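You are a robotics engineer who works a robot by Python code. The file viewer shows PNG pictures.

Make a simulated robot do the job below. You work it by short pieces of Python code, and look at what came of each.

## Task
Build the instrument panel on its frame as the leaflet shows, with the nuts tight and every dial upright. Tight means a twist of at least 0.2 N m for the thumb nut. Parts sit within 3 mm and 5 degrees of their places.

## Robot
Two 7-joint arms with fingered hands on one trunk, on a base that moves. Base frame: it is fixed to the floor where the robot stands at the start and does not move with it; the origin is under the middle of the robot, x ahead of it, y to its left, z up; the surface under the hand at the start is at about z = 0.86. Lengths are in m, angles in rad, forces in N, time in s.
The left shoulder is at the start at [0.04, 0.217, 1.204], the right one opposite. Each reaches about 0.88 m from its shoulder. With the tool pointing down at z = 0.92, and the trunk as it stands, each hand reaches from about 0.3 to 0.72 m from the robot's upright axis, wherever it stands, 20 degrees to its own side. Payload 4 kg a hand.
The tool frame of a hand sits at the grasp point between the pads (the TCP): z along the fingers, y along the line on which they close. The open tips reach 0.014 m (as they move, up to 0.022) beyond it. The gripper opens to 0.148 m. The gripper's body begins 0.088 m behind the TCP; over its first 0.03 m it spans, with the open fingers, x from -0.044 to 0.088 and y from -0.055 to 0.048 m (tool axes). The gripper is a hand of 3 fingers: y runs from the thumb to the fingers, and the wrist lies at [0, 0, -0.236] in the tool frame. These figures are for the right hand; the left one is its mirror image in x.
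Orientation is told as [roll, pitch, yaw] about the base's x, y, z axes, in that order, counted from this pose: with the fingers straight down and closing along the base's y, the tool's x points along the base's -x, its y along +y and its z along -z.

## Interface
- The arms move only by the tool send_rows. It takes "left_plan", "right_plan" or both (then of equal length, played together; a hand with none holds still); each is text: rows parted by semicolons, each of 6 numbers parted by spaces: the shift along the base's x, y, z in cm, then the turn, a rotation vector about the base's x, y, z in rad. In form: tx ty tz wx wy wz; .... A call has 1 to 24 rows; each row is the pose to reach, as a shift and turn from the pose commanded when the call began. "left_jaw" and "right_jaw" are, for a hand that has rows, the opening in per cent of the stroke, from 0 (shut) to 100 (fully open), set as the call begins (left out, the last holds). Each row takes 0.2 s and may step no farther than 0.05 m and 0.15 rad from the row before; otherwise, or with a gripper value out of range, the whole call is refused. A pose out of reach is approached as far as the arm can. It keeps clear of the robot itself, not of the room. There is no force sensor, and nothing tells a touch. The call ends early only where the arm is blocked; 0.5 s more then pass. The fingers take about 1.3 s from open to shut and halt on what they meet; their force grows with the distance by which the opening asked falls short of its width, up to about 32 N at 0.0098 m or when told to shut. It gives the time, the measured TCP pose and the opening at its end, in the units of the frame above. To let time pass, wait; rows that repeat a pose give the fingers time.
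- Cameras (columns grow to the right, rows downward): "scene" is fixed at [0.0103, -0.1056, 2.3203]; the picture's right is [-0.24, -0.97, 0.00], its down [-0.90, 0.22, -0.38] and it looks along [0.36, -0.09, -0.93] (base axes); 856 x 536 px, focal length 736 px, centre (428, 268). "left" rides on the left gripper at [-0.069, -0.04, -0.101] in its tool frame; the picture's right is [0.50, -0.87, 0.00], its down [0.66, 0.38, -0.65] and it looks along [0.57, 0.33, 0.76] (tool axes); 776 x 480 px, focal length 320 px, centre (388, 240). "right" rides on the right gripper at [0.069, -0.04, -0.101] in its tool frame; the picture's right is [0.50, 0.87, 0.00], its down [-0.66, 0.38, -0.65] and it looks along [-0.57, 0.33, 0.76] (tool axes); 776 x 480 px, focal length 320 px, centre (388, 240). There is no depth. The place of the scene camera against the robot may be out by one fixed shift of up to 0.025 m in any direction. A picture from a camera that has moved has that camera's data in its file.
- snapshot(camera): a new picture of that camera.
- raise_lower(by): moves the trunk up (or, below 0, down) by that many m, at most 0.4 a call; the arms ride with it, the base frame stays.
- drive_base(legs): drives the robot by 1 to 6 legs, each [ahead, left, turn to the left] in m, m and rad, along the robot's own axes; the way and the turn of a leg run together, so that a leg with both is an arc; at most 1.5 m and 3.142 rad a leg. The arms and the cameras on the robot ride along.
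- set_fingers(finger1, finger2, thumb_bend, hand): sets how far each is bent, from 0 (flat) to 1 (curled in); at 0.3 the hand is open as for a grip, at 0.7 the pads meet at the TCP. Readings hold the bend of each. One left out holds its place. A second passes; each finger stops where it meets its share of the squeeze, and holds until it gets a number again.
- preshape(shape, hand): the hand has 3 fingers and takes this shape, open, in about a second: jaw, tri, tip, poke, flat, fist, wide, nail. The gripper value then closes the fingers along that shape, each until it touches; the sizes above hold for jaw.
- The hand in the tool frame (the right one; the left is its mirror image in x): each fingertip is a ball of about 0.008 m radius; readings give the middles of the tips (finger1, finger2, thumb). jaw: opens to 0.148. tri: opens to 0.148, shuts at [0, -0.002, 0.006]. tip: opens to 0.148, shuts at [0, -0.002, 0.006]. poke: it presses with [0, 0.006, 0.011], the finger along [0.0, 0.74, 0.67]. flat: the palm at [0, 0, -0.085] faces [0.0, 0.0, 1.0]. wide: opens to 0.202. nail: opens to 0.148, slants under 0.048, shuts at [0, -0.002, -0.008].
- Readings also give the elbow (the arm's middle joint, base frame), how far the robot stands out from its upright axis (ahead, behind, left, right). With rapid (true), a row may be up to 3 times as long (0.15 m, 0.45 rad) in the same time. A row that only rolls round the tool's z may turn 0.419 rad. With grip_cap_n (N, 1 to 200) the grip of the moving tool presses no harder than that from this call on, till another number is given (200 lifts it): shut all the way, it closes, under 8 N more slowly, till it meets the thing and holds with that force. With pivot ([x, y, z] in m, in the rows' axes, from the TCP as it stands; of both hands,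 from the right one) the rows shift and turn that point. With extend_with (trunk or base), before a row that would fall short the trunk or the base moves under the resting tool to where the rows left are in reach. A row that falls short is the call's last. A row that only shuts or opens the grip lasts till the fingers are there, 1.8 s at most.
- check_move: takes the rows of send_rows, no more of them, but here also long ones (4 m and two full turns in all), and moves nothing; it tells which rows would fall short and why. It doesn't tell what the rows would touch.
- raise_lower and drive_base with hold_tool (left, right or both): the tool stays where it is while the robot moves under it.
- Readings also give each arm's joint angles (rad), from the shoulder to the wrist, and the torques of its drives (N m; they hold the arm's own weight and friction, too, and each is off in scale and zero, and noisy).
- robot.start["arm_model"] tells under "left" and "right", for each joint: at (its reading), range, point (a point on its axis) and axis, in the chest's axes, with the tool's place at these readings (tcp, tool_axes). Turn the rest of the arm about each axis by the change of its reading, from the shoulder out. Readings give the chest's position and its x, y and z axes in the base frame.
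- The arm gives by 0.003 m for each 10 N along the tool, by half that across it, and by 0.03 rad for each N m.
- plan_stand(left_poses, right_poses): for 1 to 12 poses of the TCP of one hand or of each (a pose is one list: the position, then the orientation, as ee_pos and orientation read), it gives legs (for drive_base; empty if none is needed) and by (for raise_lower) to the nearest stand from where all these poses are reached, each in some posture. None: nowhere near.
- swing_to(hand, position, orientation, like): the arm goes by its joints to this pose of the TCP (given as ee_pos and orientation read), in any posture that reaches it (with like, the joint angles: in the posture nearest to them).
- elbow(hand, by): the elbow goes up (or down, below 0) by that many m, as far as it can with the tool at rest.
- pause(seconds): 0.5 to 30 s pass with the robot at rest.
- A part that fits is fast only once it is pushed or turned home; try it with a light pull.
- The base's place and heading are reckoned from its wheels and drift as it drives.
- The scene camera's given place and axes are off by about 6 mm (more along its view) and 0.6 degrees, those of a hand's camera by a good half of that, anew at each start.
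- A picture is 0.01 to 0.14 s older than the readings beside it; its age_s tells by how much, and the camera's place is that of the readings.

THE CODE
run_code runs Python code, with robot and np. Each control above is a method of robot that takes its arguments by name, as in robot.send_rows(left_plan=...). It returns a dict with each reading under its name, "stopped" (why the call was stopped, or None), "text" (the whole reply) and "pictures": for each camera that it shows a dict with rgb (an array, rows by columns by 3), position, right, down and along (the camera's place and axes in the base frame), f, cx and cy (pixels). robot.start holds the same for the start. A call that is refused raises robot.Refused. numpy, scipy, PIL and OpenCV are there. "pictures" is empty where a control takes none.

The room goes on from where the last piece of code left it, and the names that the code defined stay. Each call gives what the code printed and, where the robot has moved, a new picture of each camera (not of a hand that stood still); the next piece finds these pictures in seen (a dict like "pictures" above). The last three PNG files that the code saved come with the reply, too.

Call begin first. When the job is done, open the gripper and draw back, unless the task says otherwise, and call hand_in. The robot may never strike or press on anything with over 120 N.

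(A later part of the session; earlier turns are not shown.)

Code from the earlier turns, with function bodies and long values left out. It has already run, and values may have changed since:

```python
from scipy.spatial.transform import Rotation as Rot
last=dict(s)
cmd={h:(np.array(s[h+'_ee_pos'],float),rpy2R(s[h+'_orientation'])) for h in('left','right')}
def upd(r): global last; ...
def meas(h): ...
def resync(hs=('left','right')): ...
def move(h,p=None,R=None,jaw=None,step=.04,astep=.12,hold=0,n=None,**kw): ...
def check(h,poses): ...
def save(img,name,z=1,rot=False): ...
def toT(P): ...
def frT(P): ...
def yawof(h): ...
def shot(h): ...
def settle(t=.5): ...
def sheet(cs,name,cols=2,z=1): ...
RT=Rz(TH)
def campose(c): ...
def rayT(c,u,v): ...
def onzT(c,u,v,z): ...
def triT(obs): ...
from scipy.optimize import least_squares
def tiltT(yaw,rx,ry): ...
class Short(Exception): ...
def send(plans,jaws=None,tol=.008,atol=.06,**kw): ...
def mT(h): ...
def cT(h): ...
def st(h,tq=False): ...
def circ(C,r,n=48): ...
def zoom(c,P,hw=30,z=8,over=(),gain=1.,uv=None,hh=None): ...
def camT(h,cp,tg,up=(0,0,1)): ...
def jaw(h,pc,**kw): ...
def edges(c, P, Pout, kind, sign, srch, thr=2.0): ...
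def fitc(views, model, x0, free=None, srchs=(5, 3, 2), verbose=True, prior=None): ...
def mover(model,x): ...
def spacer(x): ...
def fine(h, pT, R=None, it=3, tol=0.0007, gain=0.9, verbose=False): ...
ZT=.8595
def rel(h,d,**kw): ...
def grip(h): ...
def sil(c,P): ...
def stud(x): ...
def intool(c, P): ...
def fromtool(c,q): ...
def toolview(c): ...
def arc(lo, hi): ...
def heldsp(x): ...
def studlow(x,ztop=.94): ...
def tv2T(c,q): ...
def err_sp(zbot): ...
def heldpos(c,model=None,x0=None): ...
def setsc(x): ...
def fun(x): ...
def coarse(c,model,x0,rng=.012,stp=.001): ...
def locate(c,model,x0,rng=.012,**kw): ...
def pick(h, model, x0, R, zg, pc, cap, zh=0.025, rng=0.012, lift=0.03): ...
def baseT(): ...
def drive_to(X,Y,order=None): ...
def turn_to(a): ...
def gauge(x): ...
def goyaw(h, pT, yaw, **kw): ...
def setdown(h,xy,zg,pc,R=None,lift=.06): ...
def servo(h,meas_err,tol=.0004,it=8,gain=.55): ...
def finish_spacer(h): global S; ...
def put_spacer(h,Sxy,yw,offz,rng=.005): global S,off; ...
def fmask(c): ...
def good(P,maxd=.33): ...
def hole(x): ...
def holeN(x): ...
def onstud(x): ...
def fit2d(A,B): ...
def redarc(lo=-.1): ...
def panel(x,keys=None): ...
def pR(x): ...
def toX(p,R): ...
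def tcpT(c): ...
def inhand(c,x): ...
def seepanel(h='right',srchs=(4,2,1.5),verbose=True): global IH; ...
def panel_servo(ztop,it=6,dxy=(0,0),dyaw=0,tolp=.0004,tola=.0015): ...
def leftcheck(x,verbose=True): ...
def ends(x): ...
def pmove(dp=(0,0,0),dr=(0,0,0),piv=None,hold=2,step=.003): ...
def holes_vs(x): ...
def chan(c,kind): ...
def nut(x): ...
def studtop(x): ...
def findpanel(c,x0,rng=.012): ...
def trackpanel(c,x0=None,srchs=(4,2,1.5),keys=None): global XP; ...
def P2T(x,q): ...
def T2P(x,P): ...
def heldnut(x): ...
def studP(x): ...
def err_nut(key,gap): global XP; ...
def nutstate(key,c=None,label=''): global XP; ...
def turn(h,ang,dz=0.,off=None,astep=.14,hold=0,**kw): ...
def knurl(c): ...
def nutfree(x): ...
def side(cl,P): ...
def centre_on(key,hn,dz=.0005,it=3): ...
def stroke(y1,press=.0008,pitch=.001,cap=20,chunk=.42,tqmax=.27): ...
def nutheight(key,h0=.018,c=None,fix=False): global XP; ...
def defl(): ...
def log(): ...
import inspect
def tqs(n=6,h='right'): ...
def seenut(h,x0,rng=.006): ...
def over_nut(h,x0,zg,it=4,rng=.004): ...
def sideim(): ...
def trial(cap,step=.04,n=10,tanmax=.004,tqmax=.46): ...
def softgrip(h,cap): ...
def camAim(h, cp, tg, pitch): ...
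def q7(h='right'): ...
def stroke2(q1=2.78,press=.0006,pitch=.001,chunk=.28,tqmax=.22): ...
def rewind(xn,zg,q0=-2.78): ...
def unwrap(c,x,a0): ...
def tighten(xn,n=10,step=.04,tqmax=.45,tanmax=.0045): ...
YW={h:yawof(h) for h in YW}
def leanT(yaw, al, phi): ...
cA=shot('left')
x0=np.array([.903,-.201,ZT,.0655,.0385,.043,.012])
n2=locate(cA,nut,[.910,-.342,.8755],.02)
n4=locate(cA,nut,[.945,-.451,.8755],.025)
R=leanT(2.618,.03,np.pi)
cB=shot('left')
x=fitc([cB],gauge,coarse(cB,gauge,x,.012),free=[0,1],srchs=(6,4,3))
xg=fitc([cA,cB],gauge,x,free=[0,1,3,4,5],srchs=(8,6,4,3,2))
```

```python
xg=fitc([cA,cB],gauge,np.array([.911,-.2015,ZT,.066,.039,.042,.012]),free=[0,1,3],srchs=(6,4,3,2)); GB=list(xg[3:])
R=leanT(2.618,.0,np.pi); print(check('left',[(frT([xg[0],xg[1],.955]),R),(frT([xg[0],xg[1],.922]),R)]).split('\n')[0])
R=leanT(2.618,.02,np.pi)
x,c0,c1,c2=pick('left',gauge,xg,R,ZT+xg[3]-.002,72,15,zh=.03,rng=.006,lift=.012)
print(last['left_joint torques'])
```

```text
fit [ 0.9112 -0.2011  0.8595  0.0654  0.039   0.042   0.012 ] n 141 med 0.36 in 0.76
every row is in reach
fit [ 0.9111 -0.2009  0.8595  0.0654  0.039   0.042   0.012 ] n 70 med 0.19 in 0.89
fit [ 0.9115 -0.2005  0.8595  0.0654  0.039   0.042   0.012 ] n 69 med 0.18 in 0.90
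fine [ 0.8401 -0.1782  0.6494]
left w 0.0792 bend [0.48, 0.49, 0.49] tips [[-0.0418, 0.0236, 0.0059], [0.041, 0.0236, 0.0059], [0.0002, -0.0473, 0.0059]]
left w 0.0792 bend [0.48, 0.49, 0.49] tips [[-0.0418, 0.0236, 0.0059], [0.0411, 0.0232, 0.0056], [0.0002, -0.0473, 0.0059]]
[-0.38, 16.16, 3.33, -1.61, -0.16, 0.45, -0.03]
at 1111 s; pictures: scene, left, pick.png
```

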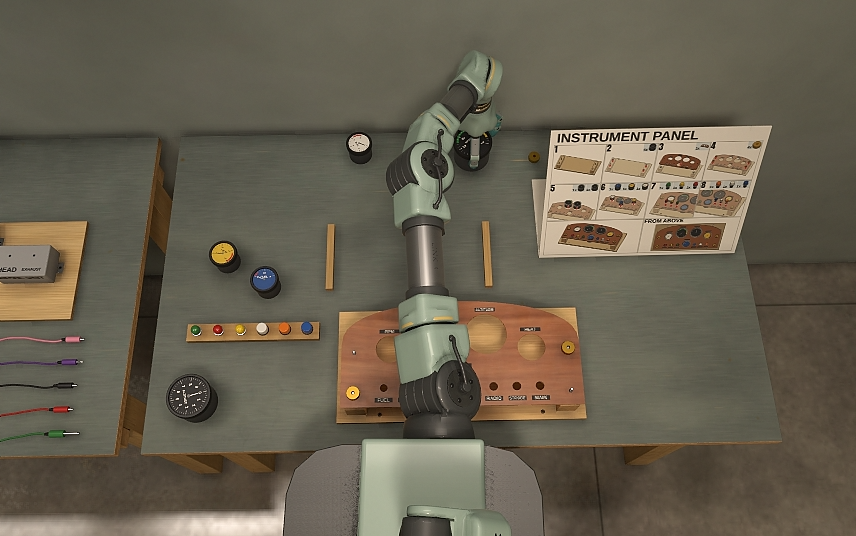

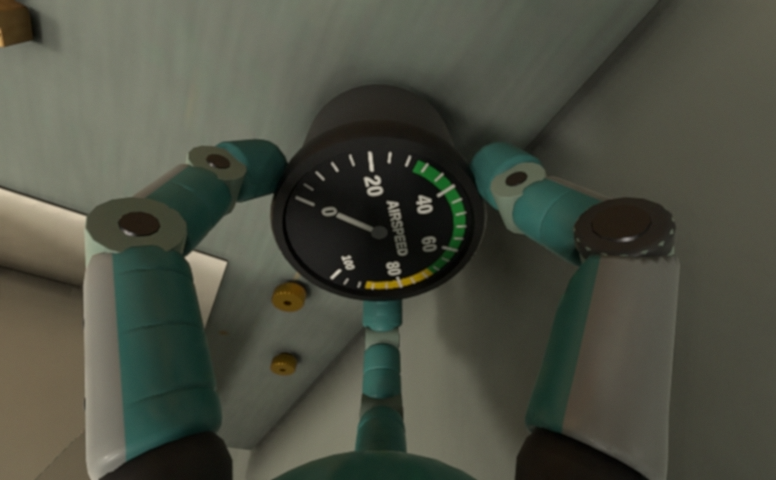

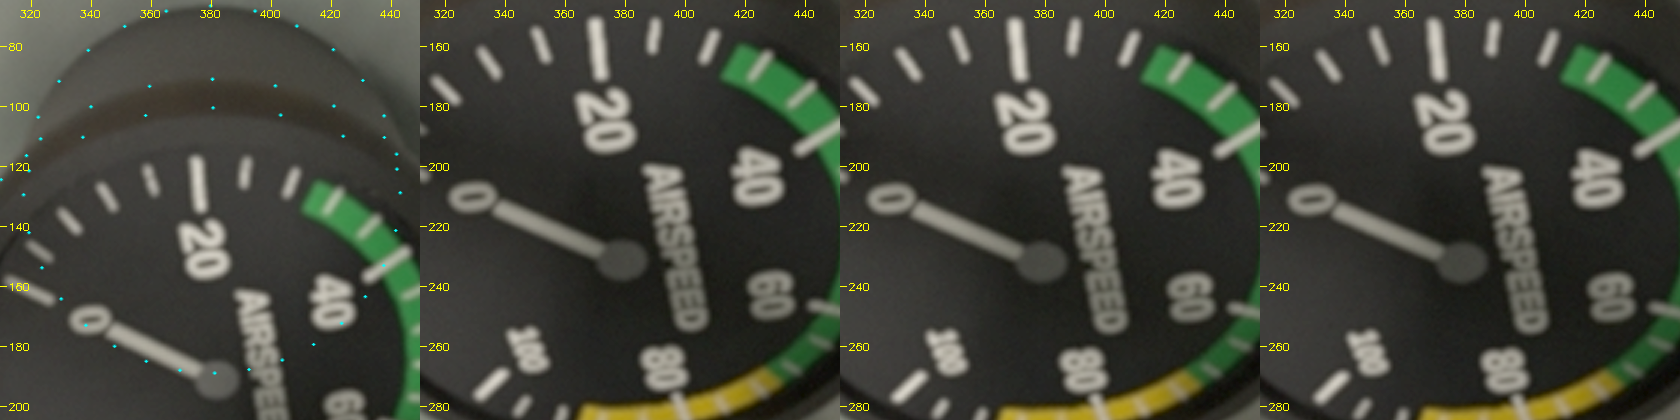

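```python
zg=ZT+GB[0]-.002; ztake=mT('left')[0][2]-.012; print(ztake)
R1=leanT(1.85,.02,np.pi+1.85-2.618)
print(check('left',[(frT([.80,-.14,zg+.025]),cmd['left'][1]),(frT([.655,-.115,zg+.025]),R1),(frT([.655,-.115,zg]),R1)]).split('\n')[0])
move('left',frT([.80,-.14,zg+.025]),step=.025); move('left',frT([.655,-.115,zg+.02]),R1,step=.025,hold=1); grip('left')
setdown('left',(.655,-.115),zg+.0003,72,R1,lift=.07); YW['left']=1.85; print(toT(np.array(last['left_elbow'])))
```

```text
0.9228
every row is in reach
left w 0.0791 bend [0.48, 0.49, 0.49] tips [[-0.0403, 0.0236, 0.0063], [0.0428, 0.0229, 0.0061], [0.0002, -0.0473, 0.0059]]
left T [ 0.6546 -0.1139  0.923 ] yaw 1.847 err mm [-1.1 -0.9  0.5] mrad [ 3.  4. -5.] w 0.0791 q [1.011, 2.389, -1.723, 2.18, -1.812, 1.037, 1.342] tq [-6.27, 9.97, 4.56, 0.89, -0.15, 0.36, 0.06]
[0.5421 0.1021 1.3706]
at 1126 s; pictures: scene, left, down.png
```

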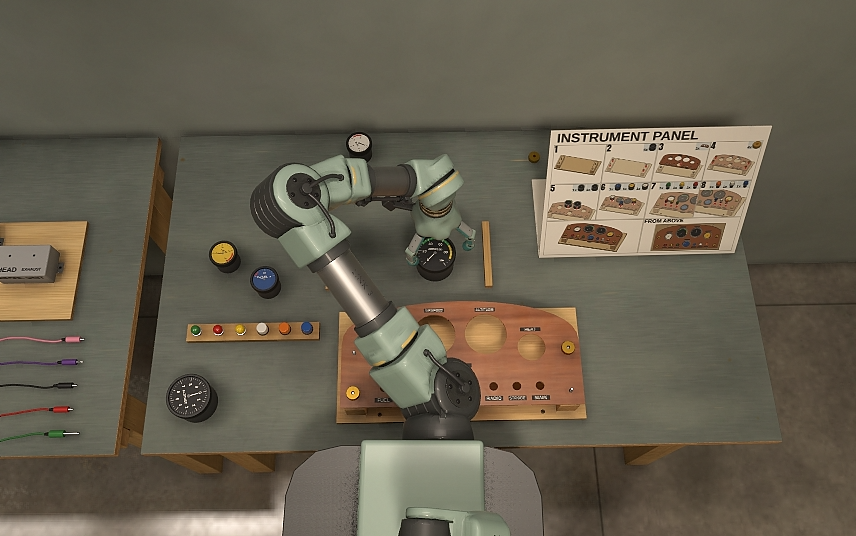

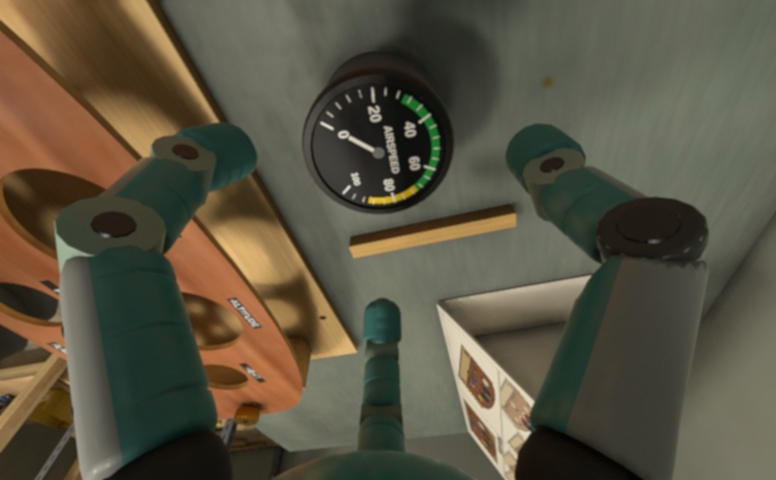

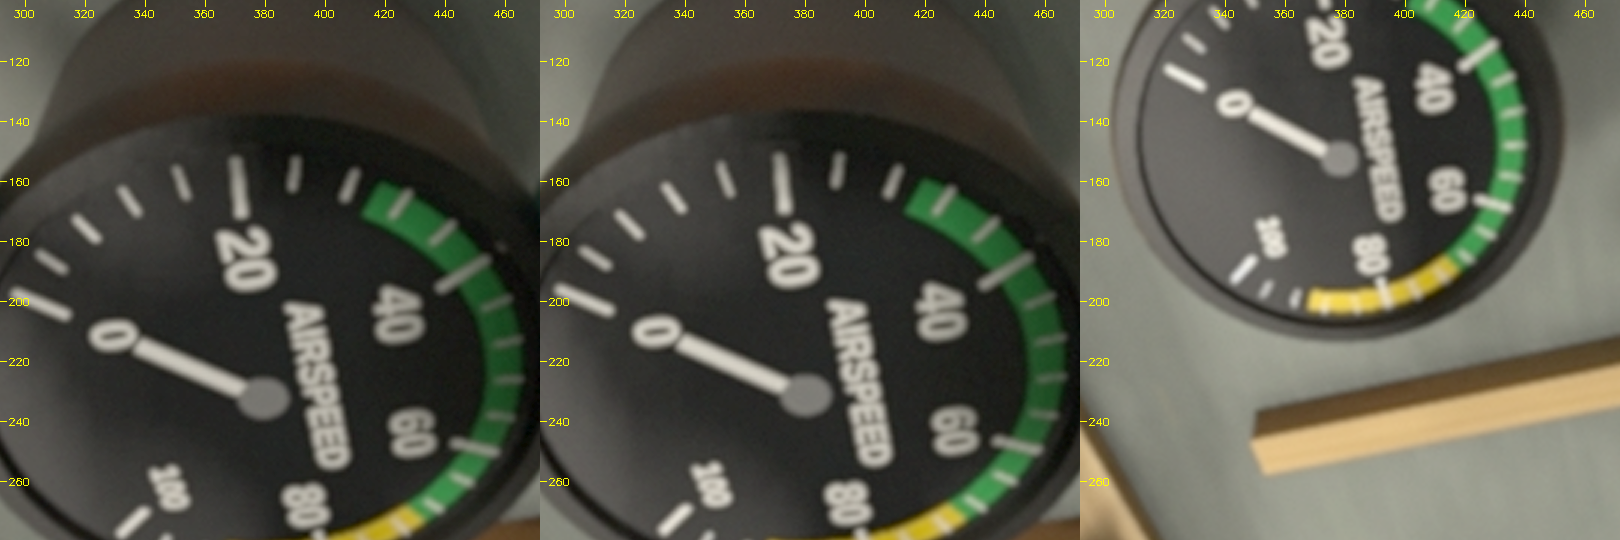

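```python
print([j['range'] for j in robot.start['arm_model']['left']['joints']] if 'joints' in robot.start['arm_model']['left'] else robot.start['arm_model']['left'])
def ony(c,u,v,Y):
    p,d=rayT(c,u,v); return p+d*(Y-p[1])/d[1]
for uv in [(262,295),(235,333),(208,370)]: print(ony(cA,*uv,-.4222))
def pinchR(al,phi):
    b=np.array([np.sin(al)*np.cos(phi),np.sin(al)*np.sin(phi),np.cos(al)]); u=np.array([-np.cos(al)*np.cos(phi),-np.cos(al)*np.sin(phi),np.sin(al)]); s=np.array([-np.sin(phi),np.cos(phi),0])
    return RT@np.stack([-.8660254*u-.5*s,.5*u-.8660254*s,-b],1),b,u,s
sheet([zoom(cA,None,110,4,uv=(200,330),gain=1.8),zoom(cB,None,130,4,uv=(130,350),gain=1.8)],'a.png',2)
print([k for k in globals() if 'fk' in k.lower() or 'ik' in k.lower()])
```

```text
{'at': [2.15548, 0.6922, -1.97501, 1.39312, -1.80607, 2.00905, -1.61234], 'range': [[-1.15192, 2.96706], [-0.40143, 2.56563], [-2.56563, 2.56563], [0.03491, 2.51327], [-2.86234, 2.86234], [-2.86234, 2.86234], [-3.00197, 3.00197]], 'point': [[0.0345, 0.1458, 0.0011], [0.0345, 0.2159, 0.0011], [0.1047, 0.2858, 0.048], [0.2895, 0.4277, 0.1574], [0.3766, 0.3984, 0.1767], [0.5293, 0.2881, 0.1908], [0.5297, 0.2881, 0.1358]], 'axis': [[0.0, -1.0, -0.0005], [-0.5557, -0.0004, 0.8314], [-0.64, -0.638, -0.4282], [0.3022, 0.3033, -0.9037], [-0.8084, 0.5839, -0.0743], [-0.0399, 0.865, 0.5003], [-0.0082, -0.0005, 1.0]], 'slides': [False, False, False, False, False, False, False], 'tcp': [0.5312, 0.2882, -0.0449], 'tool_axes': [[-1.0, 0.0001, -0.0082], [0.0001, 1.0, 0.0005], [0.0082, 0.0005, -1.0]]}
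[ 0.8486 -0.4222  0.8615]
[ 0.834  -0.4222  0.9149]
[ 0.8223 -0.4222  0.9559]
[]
at 1126 s; pictures: none, as the robot has not moved
```

```python
zz=np.linspace(.8615,1.07,22); hyp=np.stack([.8486-.278*(zz-.8615),0*zz-.4222,zz],1)
edge=np.stack([.665+.6*(np.linspace(.86,1.117,20)-.86),np.zeros(20)-.338,np.linspace(.86,1.117,20)],1)
cC=shot('left')
sheet([zoom(cA,None,130,3,[hyp,edge],uv=(170,330),gain=1.8),zoom(cC,None,130,3,[hyp,edge],uv=(540,350),gain=1.8)],'b.png',2)
```

```text
at 1126 s; pictures: b.png
```

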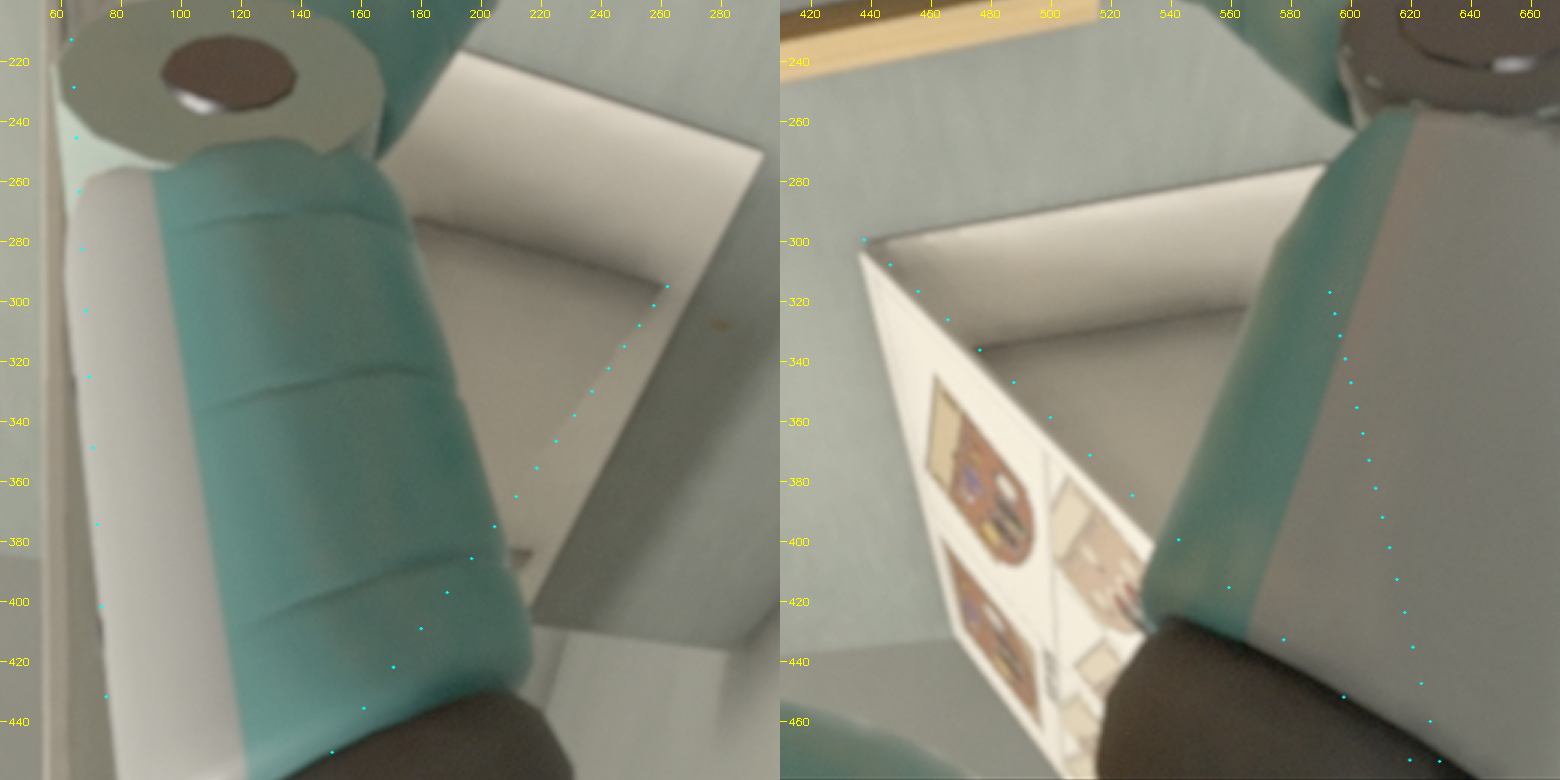

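```python
AM={h:robot.start['arm_model'][h] for h in('left','right')}
def fk(h,q,rd=None):
    rd=rd or last; m=AM[h]; Rr=np.eye(3); t=np.zeros(3); P=[]
    for i in range(7):
        a=np.array(m['axis'][i]); a/=np.linalg.norm(a); p=np.array(m['point'][i]); P.append(Rr@p+t)
        Q=Rot.from_rotvec(a*(q[i]-m['at'][i])).as_matrix(); t=Rr@(p-Q@p)+t; Rr=Rr@Q
    C=np.array(rd['chest axes']).T; c0=np.array(rd['chest position'])
    return c0+C@(Rr@np.array(m['tcp'])+t), C@Rr@np.array(m['tool_axes']).T, np.array([c0+C@p for p in P])
p,R,P=fk('left',last['left_joint angles']); print(p-meas('left')[0],Rot.from_matrix(R@meas('left')[1].T).magnitude(),P[3]-last['left_elbow'])
def ik(h,p,R,q0,w=.01):
    lo,hi=np.array(AM[h]['range']).T; q0=np.clip(q0,lo+.021,hi-.021)
    def f(q):
        pp,RR,_=fk(h,q); return np.r_[(pp-p)*10,Rot.from_matrix(RR@R.T).as_rotvec(),w*(q-q0)]
    s=least_squares(f,q0,bounds=(lo+.02,hi-.02)); return s.x,np.linalg.norm(s.fun[:6])
Rp,b,u,s_=pinchR(np.radians(58),np.radians(103))
rng=np.random.default_rng(0); lo,hi=np.array(AM['left']['range']).T
for tg in ([.943,-.457,.879],):
    for k in range(25):
        q,e=ik('left',frT(tg),Rp,rng.uniform(lo,hi),w=.003)
        if e<.003: print(np.round(q,2),'elbow',toT(fk('left',q)[2][3]),'wrist',toT(fk('left',q)[2][5]))
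```

```text
[0.0008 0.0034 0.0003] 0.004656040228929037 [0.002  0.0057 0.0012]
at 1126 s; pictures: none, as the robot has not moved
```

```python
print(toT(fk('left',last['left_joint angles'])[2][1]))
res=[]
for k in range(30):
    q,e=ik('left',frT([.943,-.457,.879]),Rp,rng.uniform(lo,hi),w=.001); res.append((e,q))
res.sort(key=lambda a:a[0])
for e,q in res[:16]:
    P=fk('left',q)[2]; print('%.4f'%e,np.round(q,2),'elbow',toT(P[3]),'wrist',toT(P[5]),np.linalg.norm(P[5]-P[1]))
```

```text
[ 0.2952 -0.1047  1.2052]
0.0399 [ 0.8   1.14  2.54  0.19 -0.32 -1.23 -0.3 ] elbow [ 0.6316 -0.1951  1.0914] wrist [ 0.8882 -0.2639  1.0046] 0.6459724947302449
0.0399 [ 0.77  1.12  2.3   0.19 -0.06 -1.25 -0.26] elbow [ 0.6316 -0.195   1.0913] wrist [ 0.8882 -0.2639  1.0046] 0.6459704882188473
0.0399 [ 0.76  1.24 -2.24  0.19 -1.81 -1.06 -0.39] elbow [ 0.6316 -0.195   1.0914] wrist [ 0.8882 -0.2639  1.0046] 0.6459714544659513
0.0400 [ 0.72  1.25 -2.03  0.19 -2.   -1.04 -0.38] elbow [ 0.6317 -0.195   1.0914] wrist [ 0.8882 -0.2639  1.0046] 0.6459697092827867
0.0400 [ 0.72  1.25 -2.03  0.19 -2.   -1.04 -0.38] elbow [ 0.6316 -0.195   1.0914] wrist [ 0.8882 -0.2639  1.0046] 0.6459696520884731
0.0400 [ 0.68  1.1   1.84  0.19  0.46 -1.26 -0.19] elbow [ 0.6316 -0.195   1.0913] wrist [ 0.8882 -0.2639  1.0046] 0.6459653775384967
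0.0400 [ 0.64  1.09  1.61  0.19  0.7  -1.25 -0.16] elbow [ 0.6316 -0.195   1.0913] wrist [ 0.8882 -0.2639  1.0046] 0.645962666543167
0.0400 [ 0.58  1.26 -1.35  0.19 -2.59 -1.   -0.32] elbow [ 0.6316 -0.195   1.0913] wrist [ 0.8882 -0.2639  1.0046] 0.6459628047494685
0.0400 [ 0.53  1.25 -1.08  0.19 -2.84 -1.   -0.3 ] elbow [ 0.6316 -0.195   1.0913] wrist [ 0.8882 -0.2639  1.0046] 0.6459598930741107
0.0400 [ 0.53  1.1   1.12  0.19  1.24 -1.2  -0.12] elbow [ 0.6316 -0.195   1.0914] wrist [ 0.8882 -0.2639  1.0046] 0.6459570297131741
0.0400 [ 0.52  1.11  1.06  0.19  1.31 -1.2  -0.12] elbow [ 0.6316 -0.195   1.0914] wrist [ 0.8882 -0.2639  1.0046] 0.645956436164405
0.0400 [ 0.43  1.22 -0.43  0.19  2.84 -1.02 -0.21] elbow [ 0.6316 -0.195   1.0914] wrist [ 0.8882 -0.2639  1.0046] 0.6459540667559752
0.0400 [ 0.43  1.21 -0.39  0.19  2.8  -1.02 -0.21] elbow [ 0.6316 -0.195   1.0914] wrist [ 0.8882 -0.2639  1.0046] 0.6459538035074103
0.0400 [ 0.42  1.16  0.32  0.19  2.09 -1.09 -0.13] elbow [ 0.6316 -0.195   1.0914] wrist [ 0.8882 -0.2639  1.0046] 0.6459520239911876
0.0403 [ 0.76  1.25 -2.21  0.19  0.74  1.05  2.19] elbow [ 0.6316 -0.195   1.0914] wrist [ 0.8882 -0.2639  1.0046] 0.6459705889016281
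0.0403 [ 0.73  1.25 -2.05  0.19  0.61  1.04  2.21] elbow [ 0.6316 -0.195   1.0914] wrist [ 0.8882 -0.2639  1.0046] 0.645971112518357
at 1126 s; pictures: none, as the robot has not moved
```

```python
goyaw('left',[.76,-.14,1.10],2.6,jaw=30); st('left')
upd(robot.raise_lower(by=-.09)); resync(['left','right']); st('left'); st('right'); print(toT(np.array(last['left_elbow'])),last['chest position'])
al,ph=np.radians(58),np.radians(103)
yaw_eq=ph+np.pi-np.pi/6
print(Rot.from_matrix(leanT(yaw_eq,al,ph)@Rp.T).magnitude())
def leanpath(p0,p1,y0,y1,a0,a1,n): return [(frT(np.array(p0)+(np.array(p1)-p0)*t),leanT(y0+(y1-y0)*t,a0+(a1-a0)*t,ph)) for t in np.linspace(0,1,n+1)[1:]]
path=leanpath(cT('left'),[.86,-.25,.97],2.6,3.2,0,al,12)+leanpath([.86,-.25,.97],[.87,-.26,.96],3.2,yaw_eq,al,al,12)
print(check('left',path))
q=np.array(last['left_joint angles'])
for p_,R_ in path[1::2]:
    q,e=ik('left',p_,R_,q,w=.003); P=fk('left',q)[2]; print('%.4f'%e,np.round(q,2),toT(P[3]),toT(P[5]))
```

```text
left T [ 0.7603 -0.1422  1.101 ] yaw 2.600 err mm [ 0.3 -2.2  1. ] mrad [-1.  3. -0.] w 0.0431 q [0.709, 2.424, -1.234, 1.651, -1.391, 1.499, 1.426]
left T [ 0.7599 -0.1412  1.0113] yaw 2.600 err mm [0. 0. 0.] mrad [0. 0. 0.] w 0.043 q [0.719, 2.419, -1.229, 1.651, -1.407, 1.513, 1.429]
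right T [-0.1769 -0.4335  1.0318] yaw -1.290 err mm [0. 0. 0.] mrad [0. 0. 0.] w 0.0445 q [2.075, 0.939, -1.672, 2.143, -1.855, 2.066, 1.778]
[0.5598 0.0468 1.3138] [0.0633, -0.0825, 1.1154]
1.8922189197090314e-09
every row is in reach
left fingertips at the last pose, as now bent (base frame): [[0.789, -0.471, 0.983], [0.815, -0.447, 0.945], [0.763, -0.447, 0.945]]
0.0000 [ 0.84  2.39 -1.26  1.64 -1.38  1.4   1.56] [0.5686 0.0686 1.2877] [ 0.7678 -0.1207  1.2368]
0.0000 [ 0.98  2.38 -1.31  1.62 -1.34  1.29  1.66] [0.5731 0.0873 1.2578] [ 0.7758 -0.1014  1.22  ]
0.0000 [ 1.12  2.36 -1.38  1.6  -1.3   1.18  1.74] [0.5777 0.102  1.2239] [ 0.7843 -0.0842  1.1968]
0.0000 [ 1.28  2.34 -1.45  1.57 -1.25  1.08  1.8 ] [0.5822 0.1117 1.1861] [ 0.7936 -0.0702  1.1678]
0.0000 [ 1.45  2.33 -1.54  1.52 -1.19  0.98  1.83] [0.5866 0.1153 1.1442] [ 0.8038 -0.0603  1.1336]
0.0000 [ 1.64  2.31 -1.63  1.46 -1.12  0.92  1.81] [0.5905 0.1111 1.0986] [ 0.8151 -0.0552  1.0949]
0.0000 [ 1.62  2.3  -1.64  1.45 -1.08  0.9   2.  ] [0.5922 0.1092 1.1035] [ 0.8168 -0.0569  1.0932]
0.0000 [ 1.59  2.29 -1.65  1.44 -1.03  0.88  2.18] [0.5939 0.107  1.1086] [ 0.8184 -0.0585  1.0916]
0.0000 [ 1.57  2.28 -1.66  1.43 -0.98  0.85  2.35] [0.5957 0.1046 1.114 ] [ 0.8201 -0.0602  1.0899]
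0.0000 [ 1.54  2.28 -1.67  1.43 -0.93  0.83  2.53] [0.5975 0.102  1.1197] [ 0.8218 -0.0619  1.0882]
0.0000 [ 1.51  2.27 -1.68  1.42 -0.87  0.81  2.7 ] [0.5994 0.099  1.1255] [ 0.8234 -0.0635  1.0866]
0.0000 [ 1.48  2.26 -1.69  1.41 -0.8   0.79  2.87] [0.6014 0.0957 1.1314] [ 0.8251 -0.0652  1.0849]
at 1129 s; pictures: scene, right, left
```

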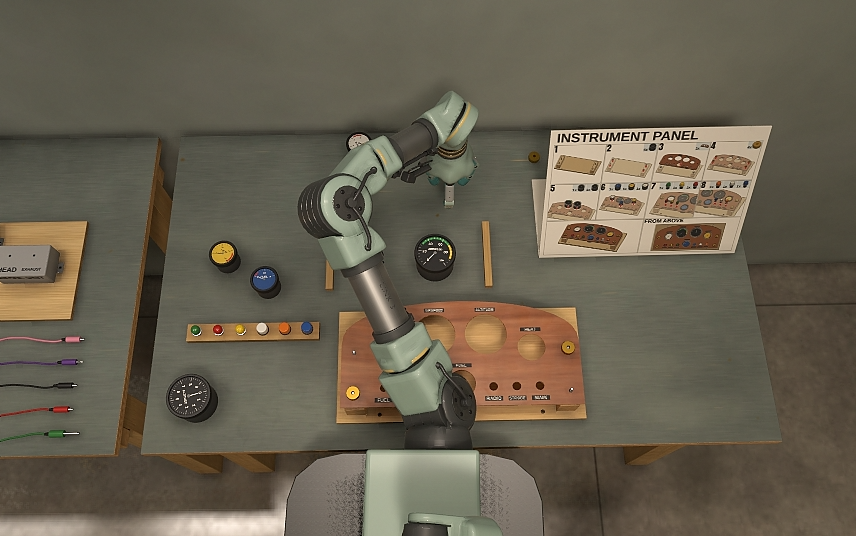

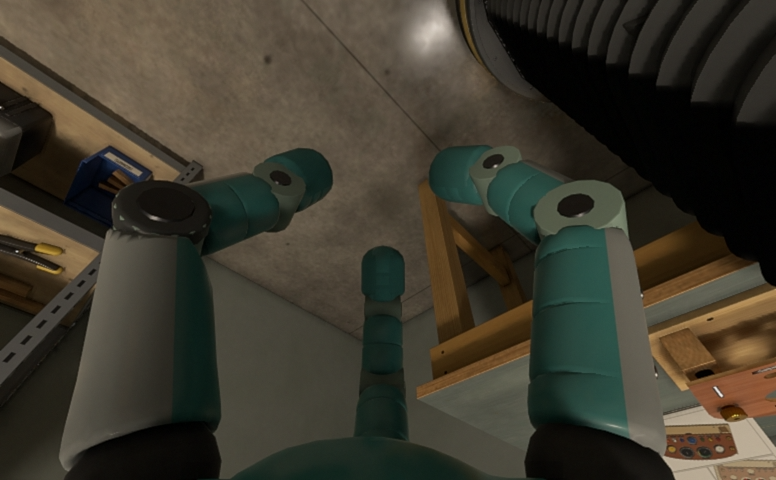

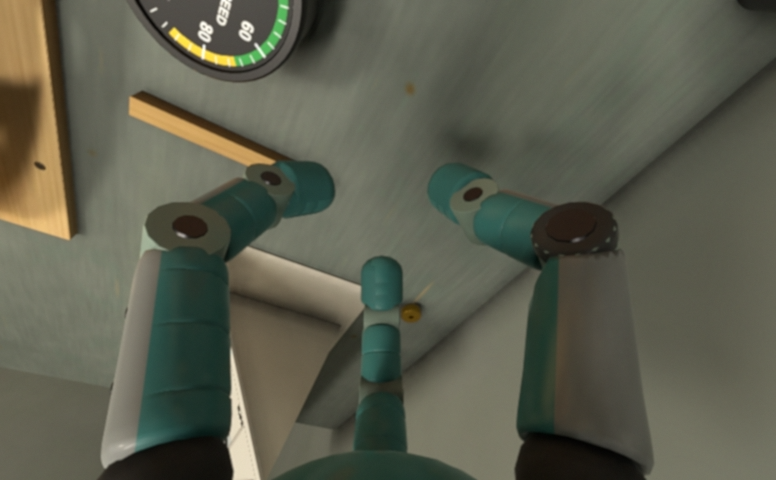

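```python
def arm(h='left'):
    P=fk(h,last[h+'_joint angles'])[2]; print('elbow',toT(P[3]),'wrist',toT(P[5]),'q',last[h+'_joint angles'])
send({'left':path[:12]}); arm()
send({'left':path[12:]+[path[-1]]}); arm(); st('left'); YW['left']=yaw_eq
cD=shot('left'); n2=locate(cD,nut,n2,.01)
print(campose(cD)[0])
```

```text
elbow [0.5893 0.1147 1.1012] wrist [ 0.8145 -0.0508  1.0973] q [1.618, 2.318, -1.614, 1.466, -1.098, 0.911, 1.805]
elbow [0.5984 0.0995 1.1383] wrist [ 0.8222 -0.0599  1.0869] q [1.471, 2.265, -1.705, 1.414, -0.77, 0.777, 2.843]
left T [ 0.8693 -0.26    0.9602] yaw -2.168 err mm [-0.7 -0.   0.2] mrad [ 1. -1.  4.] w 0.043 q [1.471, 2.265, -1.705, 1.414, -0.77, 0.777, 2.843]
fit [ 0.9082 -0.3417  0.8755] n 111 med 0.42 in 0.66
[ 0.7837 -0.2133  1.0476]
at 1136 s; pictures: scene, left
```

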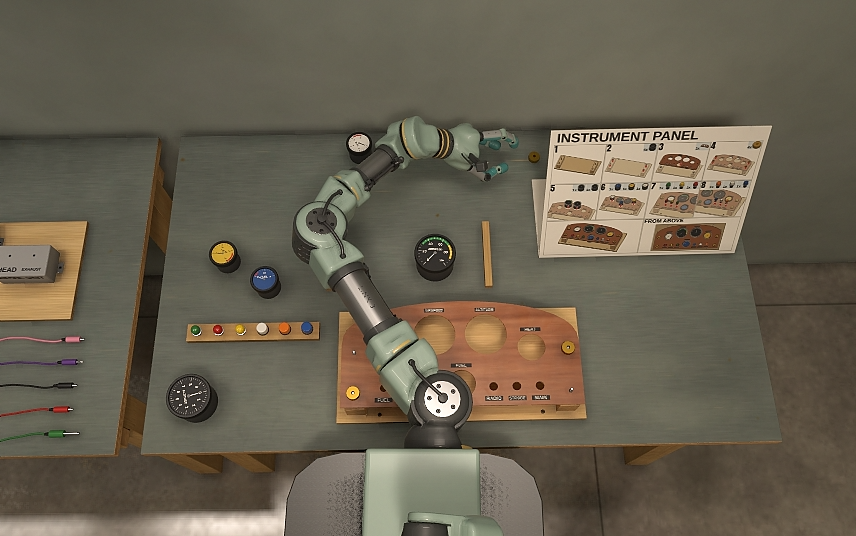

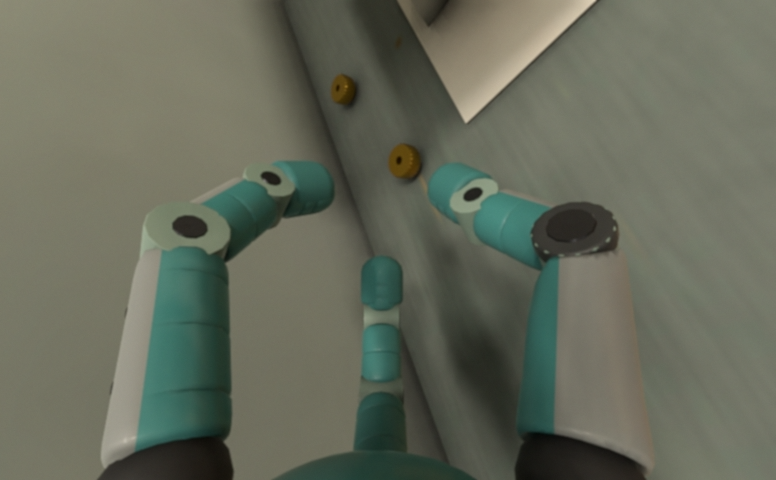

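```python
Rp,b,u,s_=pinchR(al,ph)
def ptcp(n,hp=.013,rho=.023): return np.array([n[0],n[1],ZT+hp])+.5*rho*u+.0057*b
tg=ptcp(n2); print(tg)
print(check('left',[(frT(tg+[0,.01,.04]),Rp),(frT(tg),Rp)]))
move('left',frT(tg+[0,.01,.035]),Rp,step=.02,hold=2); arm(); fine('left',tg+[0,.01,.035],Rp,it=2); st('left')
cE=shot('left'); n2e=locate(cE,nut,n2,.006)
n23=fitc([cD,cE],nut,n2e,free=[0,1,2],srchs=(3,2))
def tipsT(h='left'):
    p,R=meas(h); return np.array([toT(p+R@np.array(t)) for t in last[h+'_fingertips']])
print(tipsT())
save(zoom(cE,n2e,70,5,mover(nut,n2e),gain=1.5),'a.png')
```

```text
[ 0.9085 -0.343   0.8853]
every row is in reach
left fingertips at the last pose, as now bent (base frame): [[0.808, -0.561, 0.908], [0.834, -0.537, 0.87], [0.782, -0.537, 0.87]]
elbow [0.641  0.0177 1.1245] wrist [ 0.8621 -0.1357  1.0494] q [1.471, 2.016, -1.82, 1.171, -0.562, 0.723, 2.716]
left T [ 0.9079 -0.3296  0.9211] yaw -2.166 err mm [-1.2 -0.3  1.9] mrad [6. 0. 1.] w 0.043 q [1.477, 2.019, -1.827, 1.162, -0.56, 0.735, 2.702]
fit [ 0.909  -0.3424  0.8755] n 79 med 0.45 in 0.63
fit [ 0.9105 -0.3435  0.8731] n 192 med 0.47 in 0.71
[[ 0.913  -0.3503  0.9429]
 [ 0.9329 -0.321   0.9045]
 [ 0.8821 -0.3331  0.9055]]
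at 1139 s; pictures: scene, left, a.png
```

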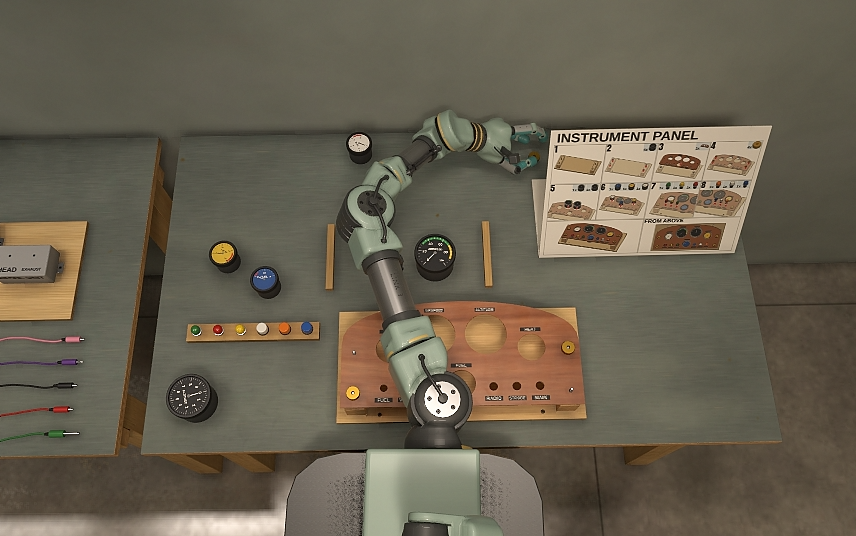

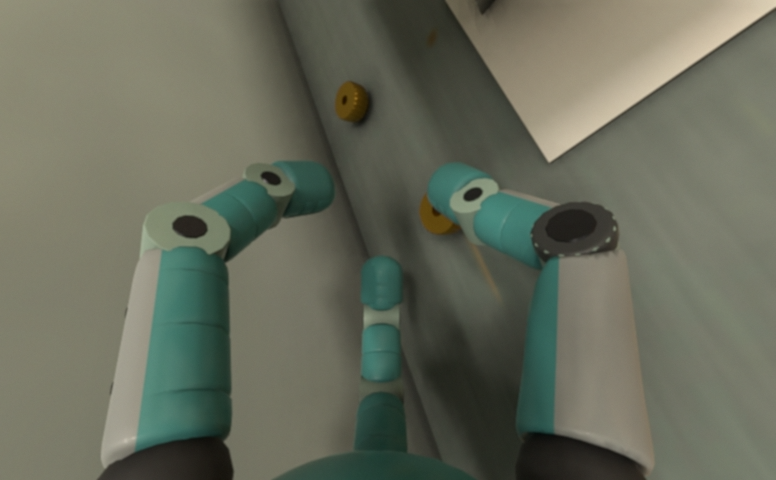

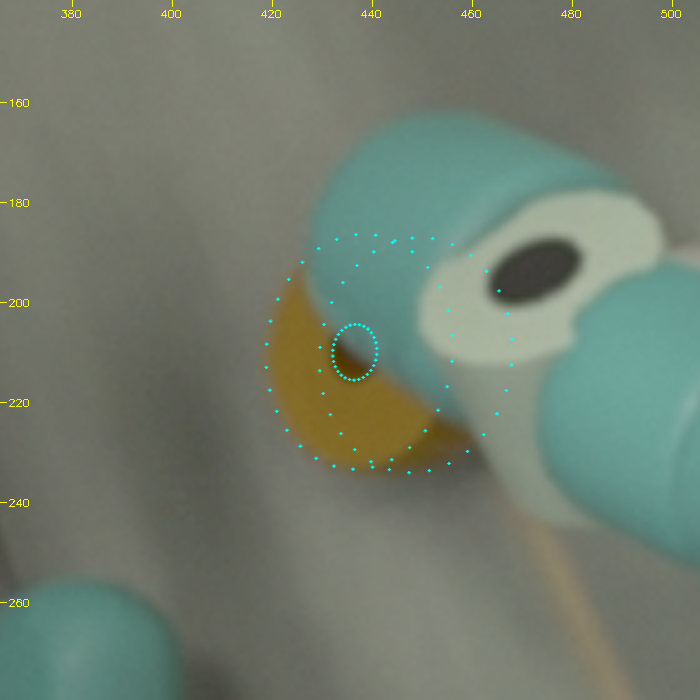

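```python
n2=n2e; tg=ptcp(n2)
rel('left',tg+[0,0,.014]-mT('left')[0],step=.008,hold=2); fine('left',tg+[0,0,.014],Rp,it=2); print(tipsT())
cF=shot('left'); n2f=locate(cF,nut,n2,.004); tg=ptcp(n2f)
rel('left',tg+[0,0,.003]-mT('left')[0],step=.004,hold=2); print(tipsT(),last['left_joint torques']); st('left'); arm()
cG=shot('left'); n2g=locate(cG,nut,n2f,.004)
fitc([cD,cE,cF,cG],nut,n2g,free=[0,1,2],srchs=(3,2))
sheet([zoom(c,None,90,4,mover(nut,n),uv=(400,220),gain=1.5) for c,n in((cF,n2f),(cG,n2g))],'a.png',2)
```

```text
[[ 0.9156 -0.3645  0.9219]
 [ 0.9357 -0.3352  0.8835]
 [ 0.8849 -0.3474  0.8842]]
fit [ 0.9103 -0.3435  0.8755] n 105 med 0.19 in 0.88
[[ 0.9152 -0.3643  0.9097]
 [ 0.9354 -0.335   0.8713]
 [ 0.8846 -0.3472  0.872 ]] [-2.83, 0.43, 5.58, 0.63, 0.36, 0.31, 0.05]
left T [ 0.9102 -0.3436  0.8878] yaw -2.173 err mm [ 0.3 -0.9  0.5] mrad [ 3. -4.  2.] w 0.043 q [1.581, 1.976, -1.967, 1.121, -0.496, 0.698, 2.634]
elbow [0.6454 0.0045 1.106 ] wrist [ 0.8642 -0.1442  1.0161] q [1.581, 1.976, -1.967, 1.121, -0.496, 0.698, 2.634]
fit [ 0.9096 -0.343   0.8755] n 111 med 0.18 in 0.87
fit [ 0.9099 -0.3431  0.8752] n 410 med 0.78 in 0.42
at 1143 s; pictures: scene, left, a.png
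```

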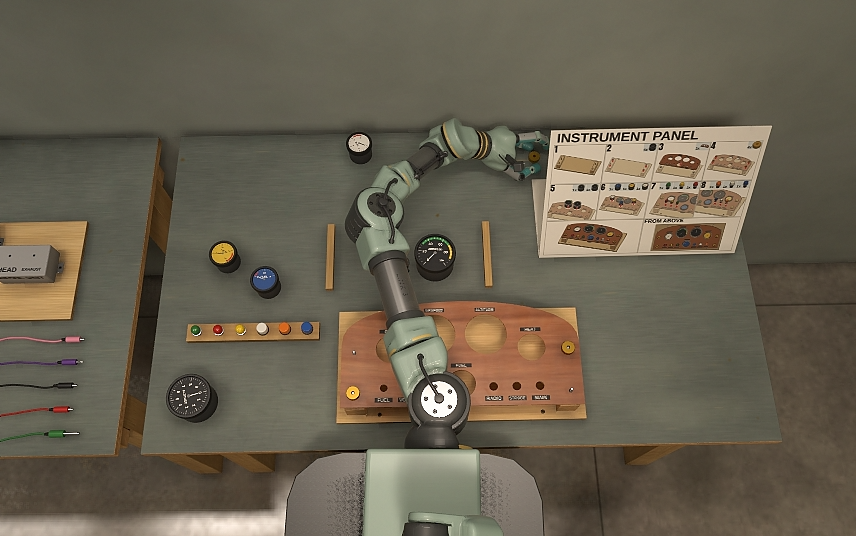

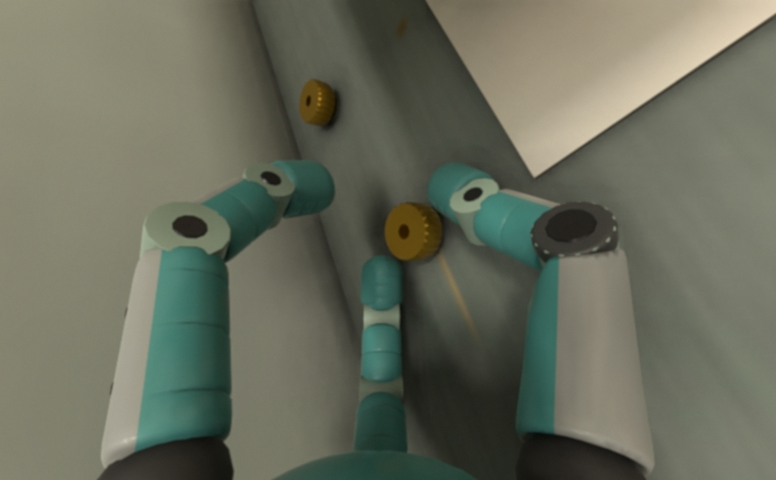

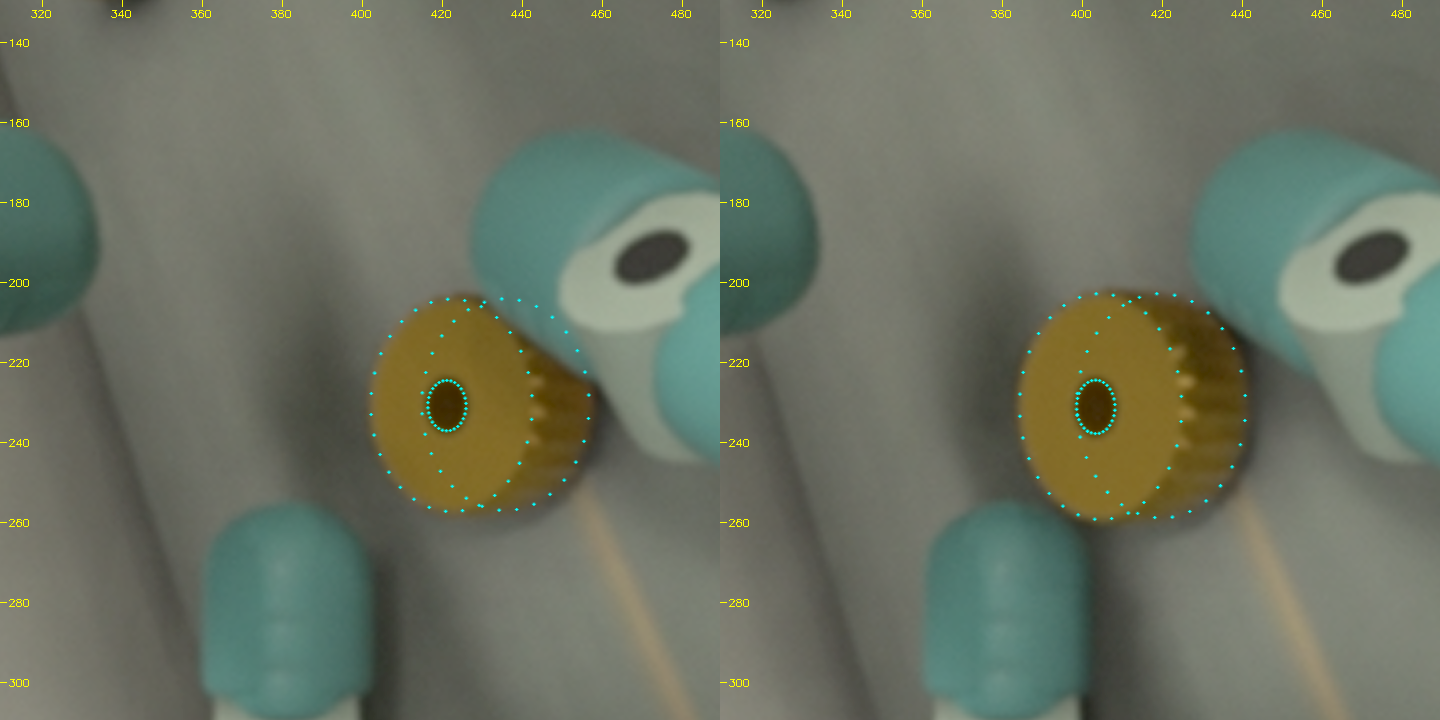

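```python
def pinch2(n,Rp,pc=14,cap=6):
    jaw('left',24,grip_cap_n=cap); ims=[shot('left')]
    t=tipsT(); mid=t[1:].mean(0); e=np.array([n[0],n[1],ZT+.0112])-mid-(.0012*u*np.array([1,1,0])); print('mid',mid,'e',e)
    rel('left',e,step=.002,hold=2); print(tipsT()); ims.append(shot('left'))
    jaw('left',pc,grip_cap_n=cap); settle(); grip('left'); print(tipsT()); ims.append(shot('left'))
    rel('left',[0,0,.008],step=.004,hold=1); grip('left'); ims.append(shot('left'))
    sheet([zoom(c,None,70,3,uv=(400,220),gain=1.5) for c in ims],'a.png',4)
pinch2(n2g,Rp)
```

```text
mid [ 0.9104 -0.3421  0.874 ] e [-0.0009 -0.0003 -0.0033]
[[ 0.9144 -0.3618  0.9027]
 [ 0.9312 -0.3369  0.8699]
 [ 0.8874 -0.3471  0.8708]]
left w 0.0236 bend [0.69, 0.63, 0.64] tips [[-0.0115, 0.0056, 0.0028], [0.0165, 0.0134, 0.0052], [0.0004, -0.0187, 0.0056]]
[[ 0.9106 -0.3527  0.8936]
 [ 0.9288 -0.3394  0.8752]
 [ 0.8938 -0.3468  0.873 ]]
left w 0.0236 bend [0.69, 0.63, 0.64] tips [[-0.0115, 0.0056, 0.0028], [0.0181, 0.0125, 0.0066], [0.0004, -0.0187, 0.0056]]
at 1148 s; pictures: scene, left, a.png
```

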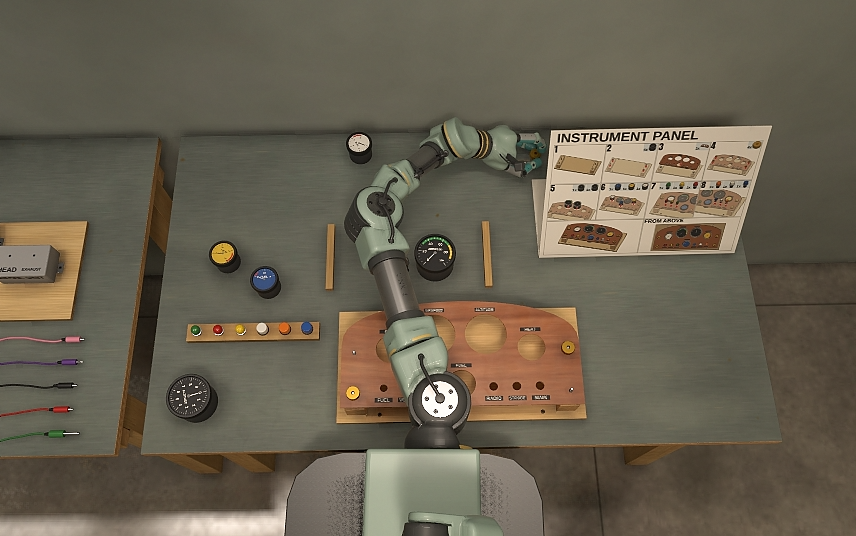

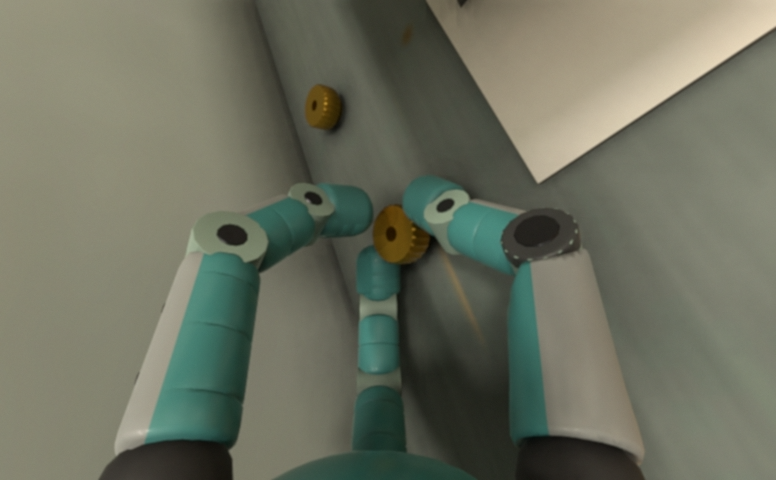

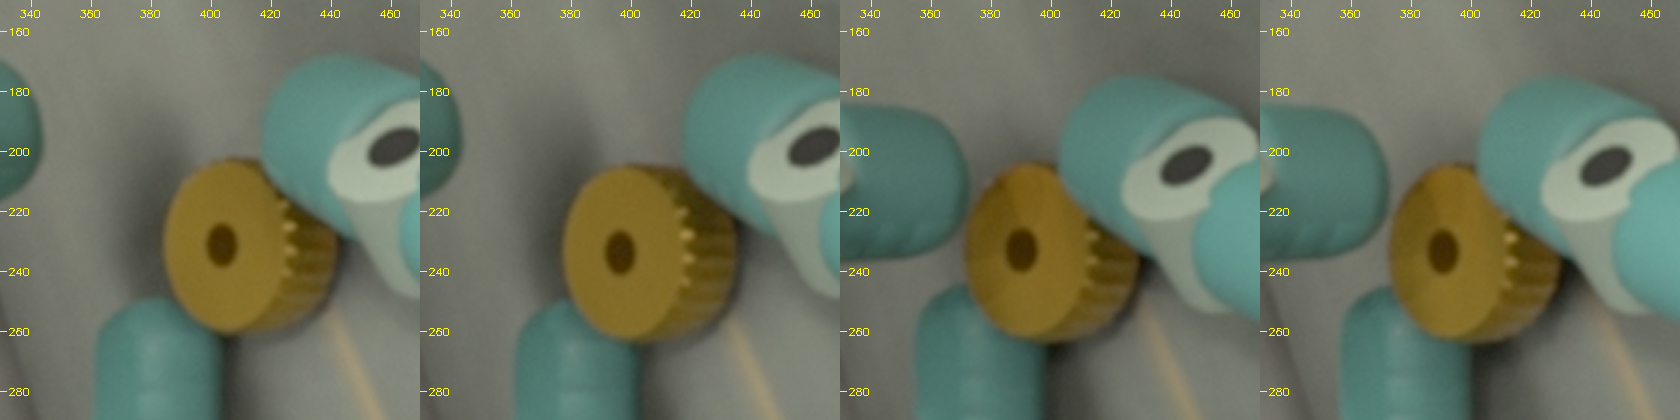

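```python
zpin=mT('left')[0][2]-.008; print(zpin)
print(check('left',[(frT([.86,-.205,zpin+.01]),Rp)]).split('\n')[0])
move('left',frT([.86,-.205,cT('left')[2]+.002]),step=.015,hold=2); arm(); grip('left'); st('left')
c=shot('left'); xx=fitc([c],nut,np.r_[tipsT()[1:].mean(0)[:2],.8755+mT('left')[0][2]-zpin],free=[0,1],srchs=(5,3,2))
save(zoom(c,xx,70,5,mover(nut,xx),gain=1.5),'a.png')
```

```text
0.8842
every row is in reach
elbow [0.5844 0.1198 1.1166] wrist [ 0.814  -0.0069  1.0199] q [1.518, 2.33, -1.916, 1.382, -0.529, 0.778, 2.515]
left w 0.0232 bend [0.69, 0.62, 0.64] tips [[-0.0115, 0.0056, 0.0028], [0.0199, 0.0122, 0.0061], [0.0004, -0.0187, 0.0056]]
left T [ 0.8602 -0.2054  0.8942] yaw -2.173 err mm [ 0.2 -0.4  0.3] mrad [ 3. -4.  2.] w 0.0232 q [1.518, 2.33, -1.916, 1.382, -0.529, 0.778, 2.515]
fit [ 0.8633 -0.2054  0.8855] n 99 med 0.28 in 0.76
at 1150 s; pictures: scene, left, a.png
```

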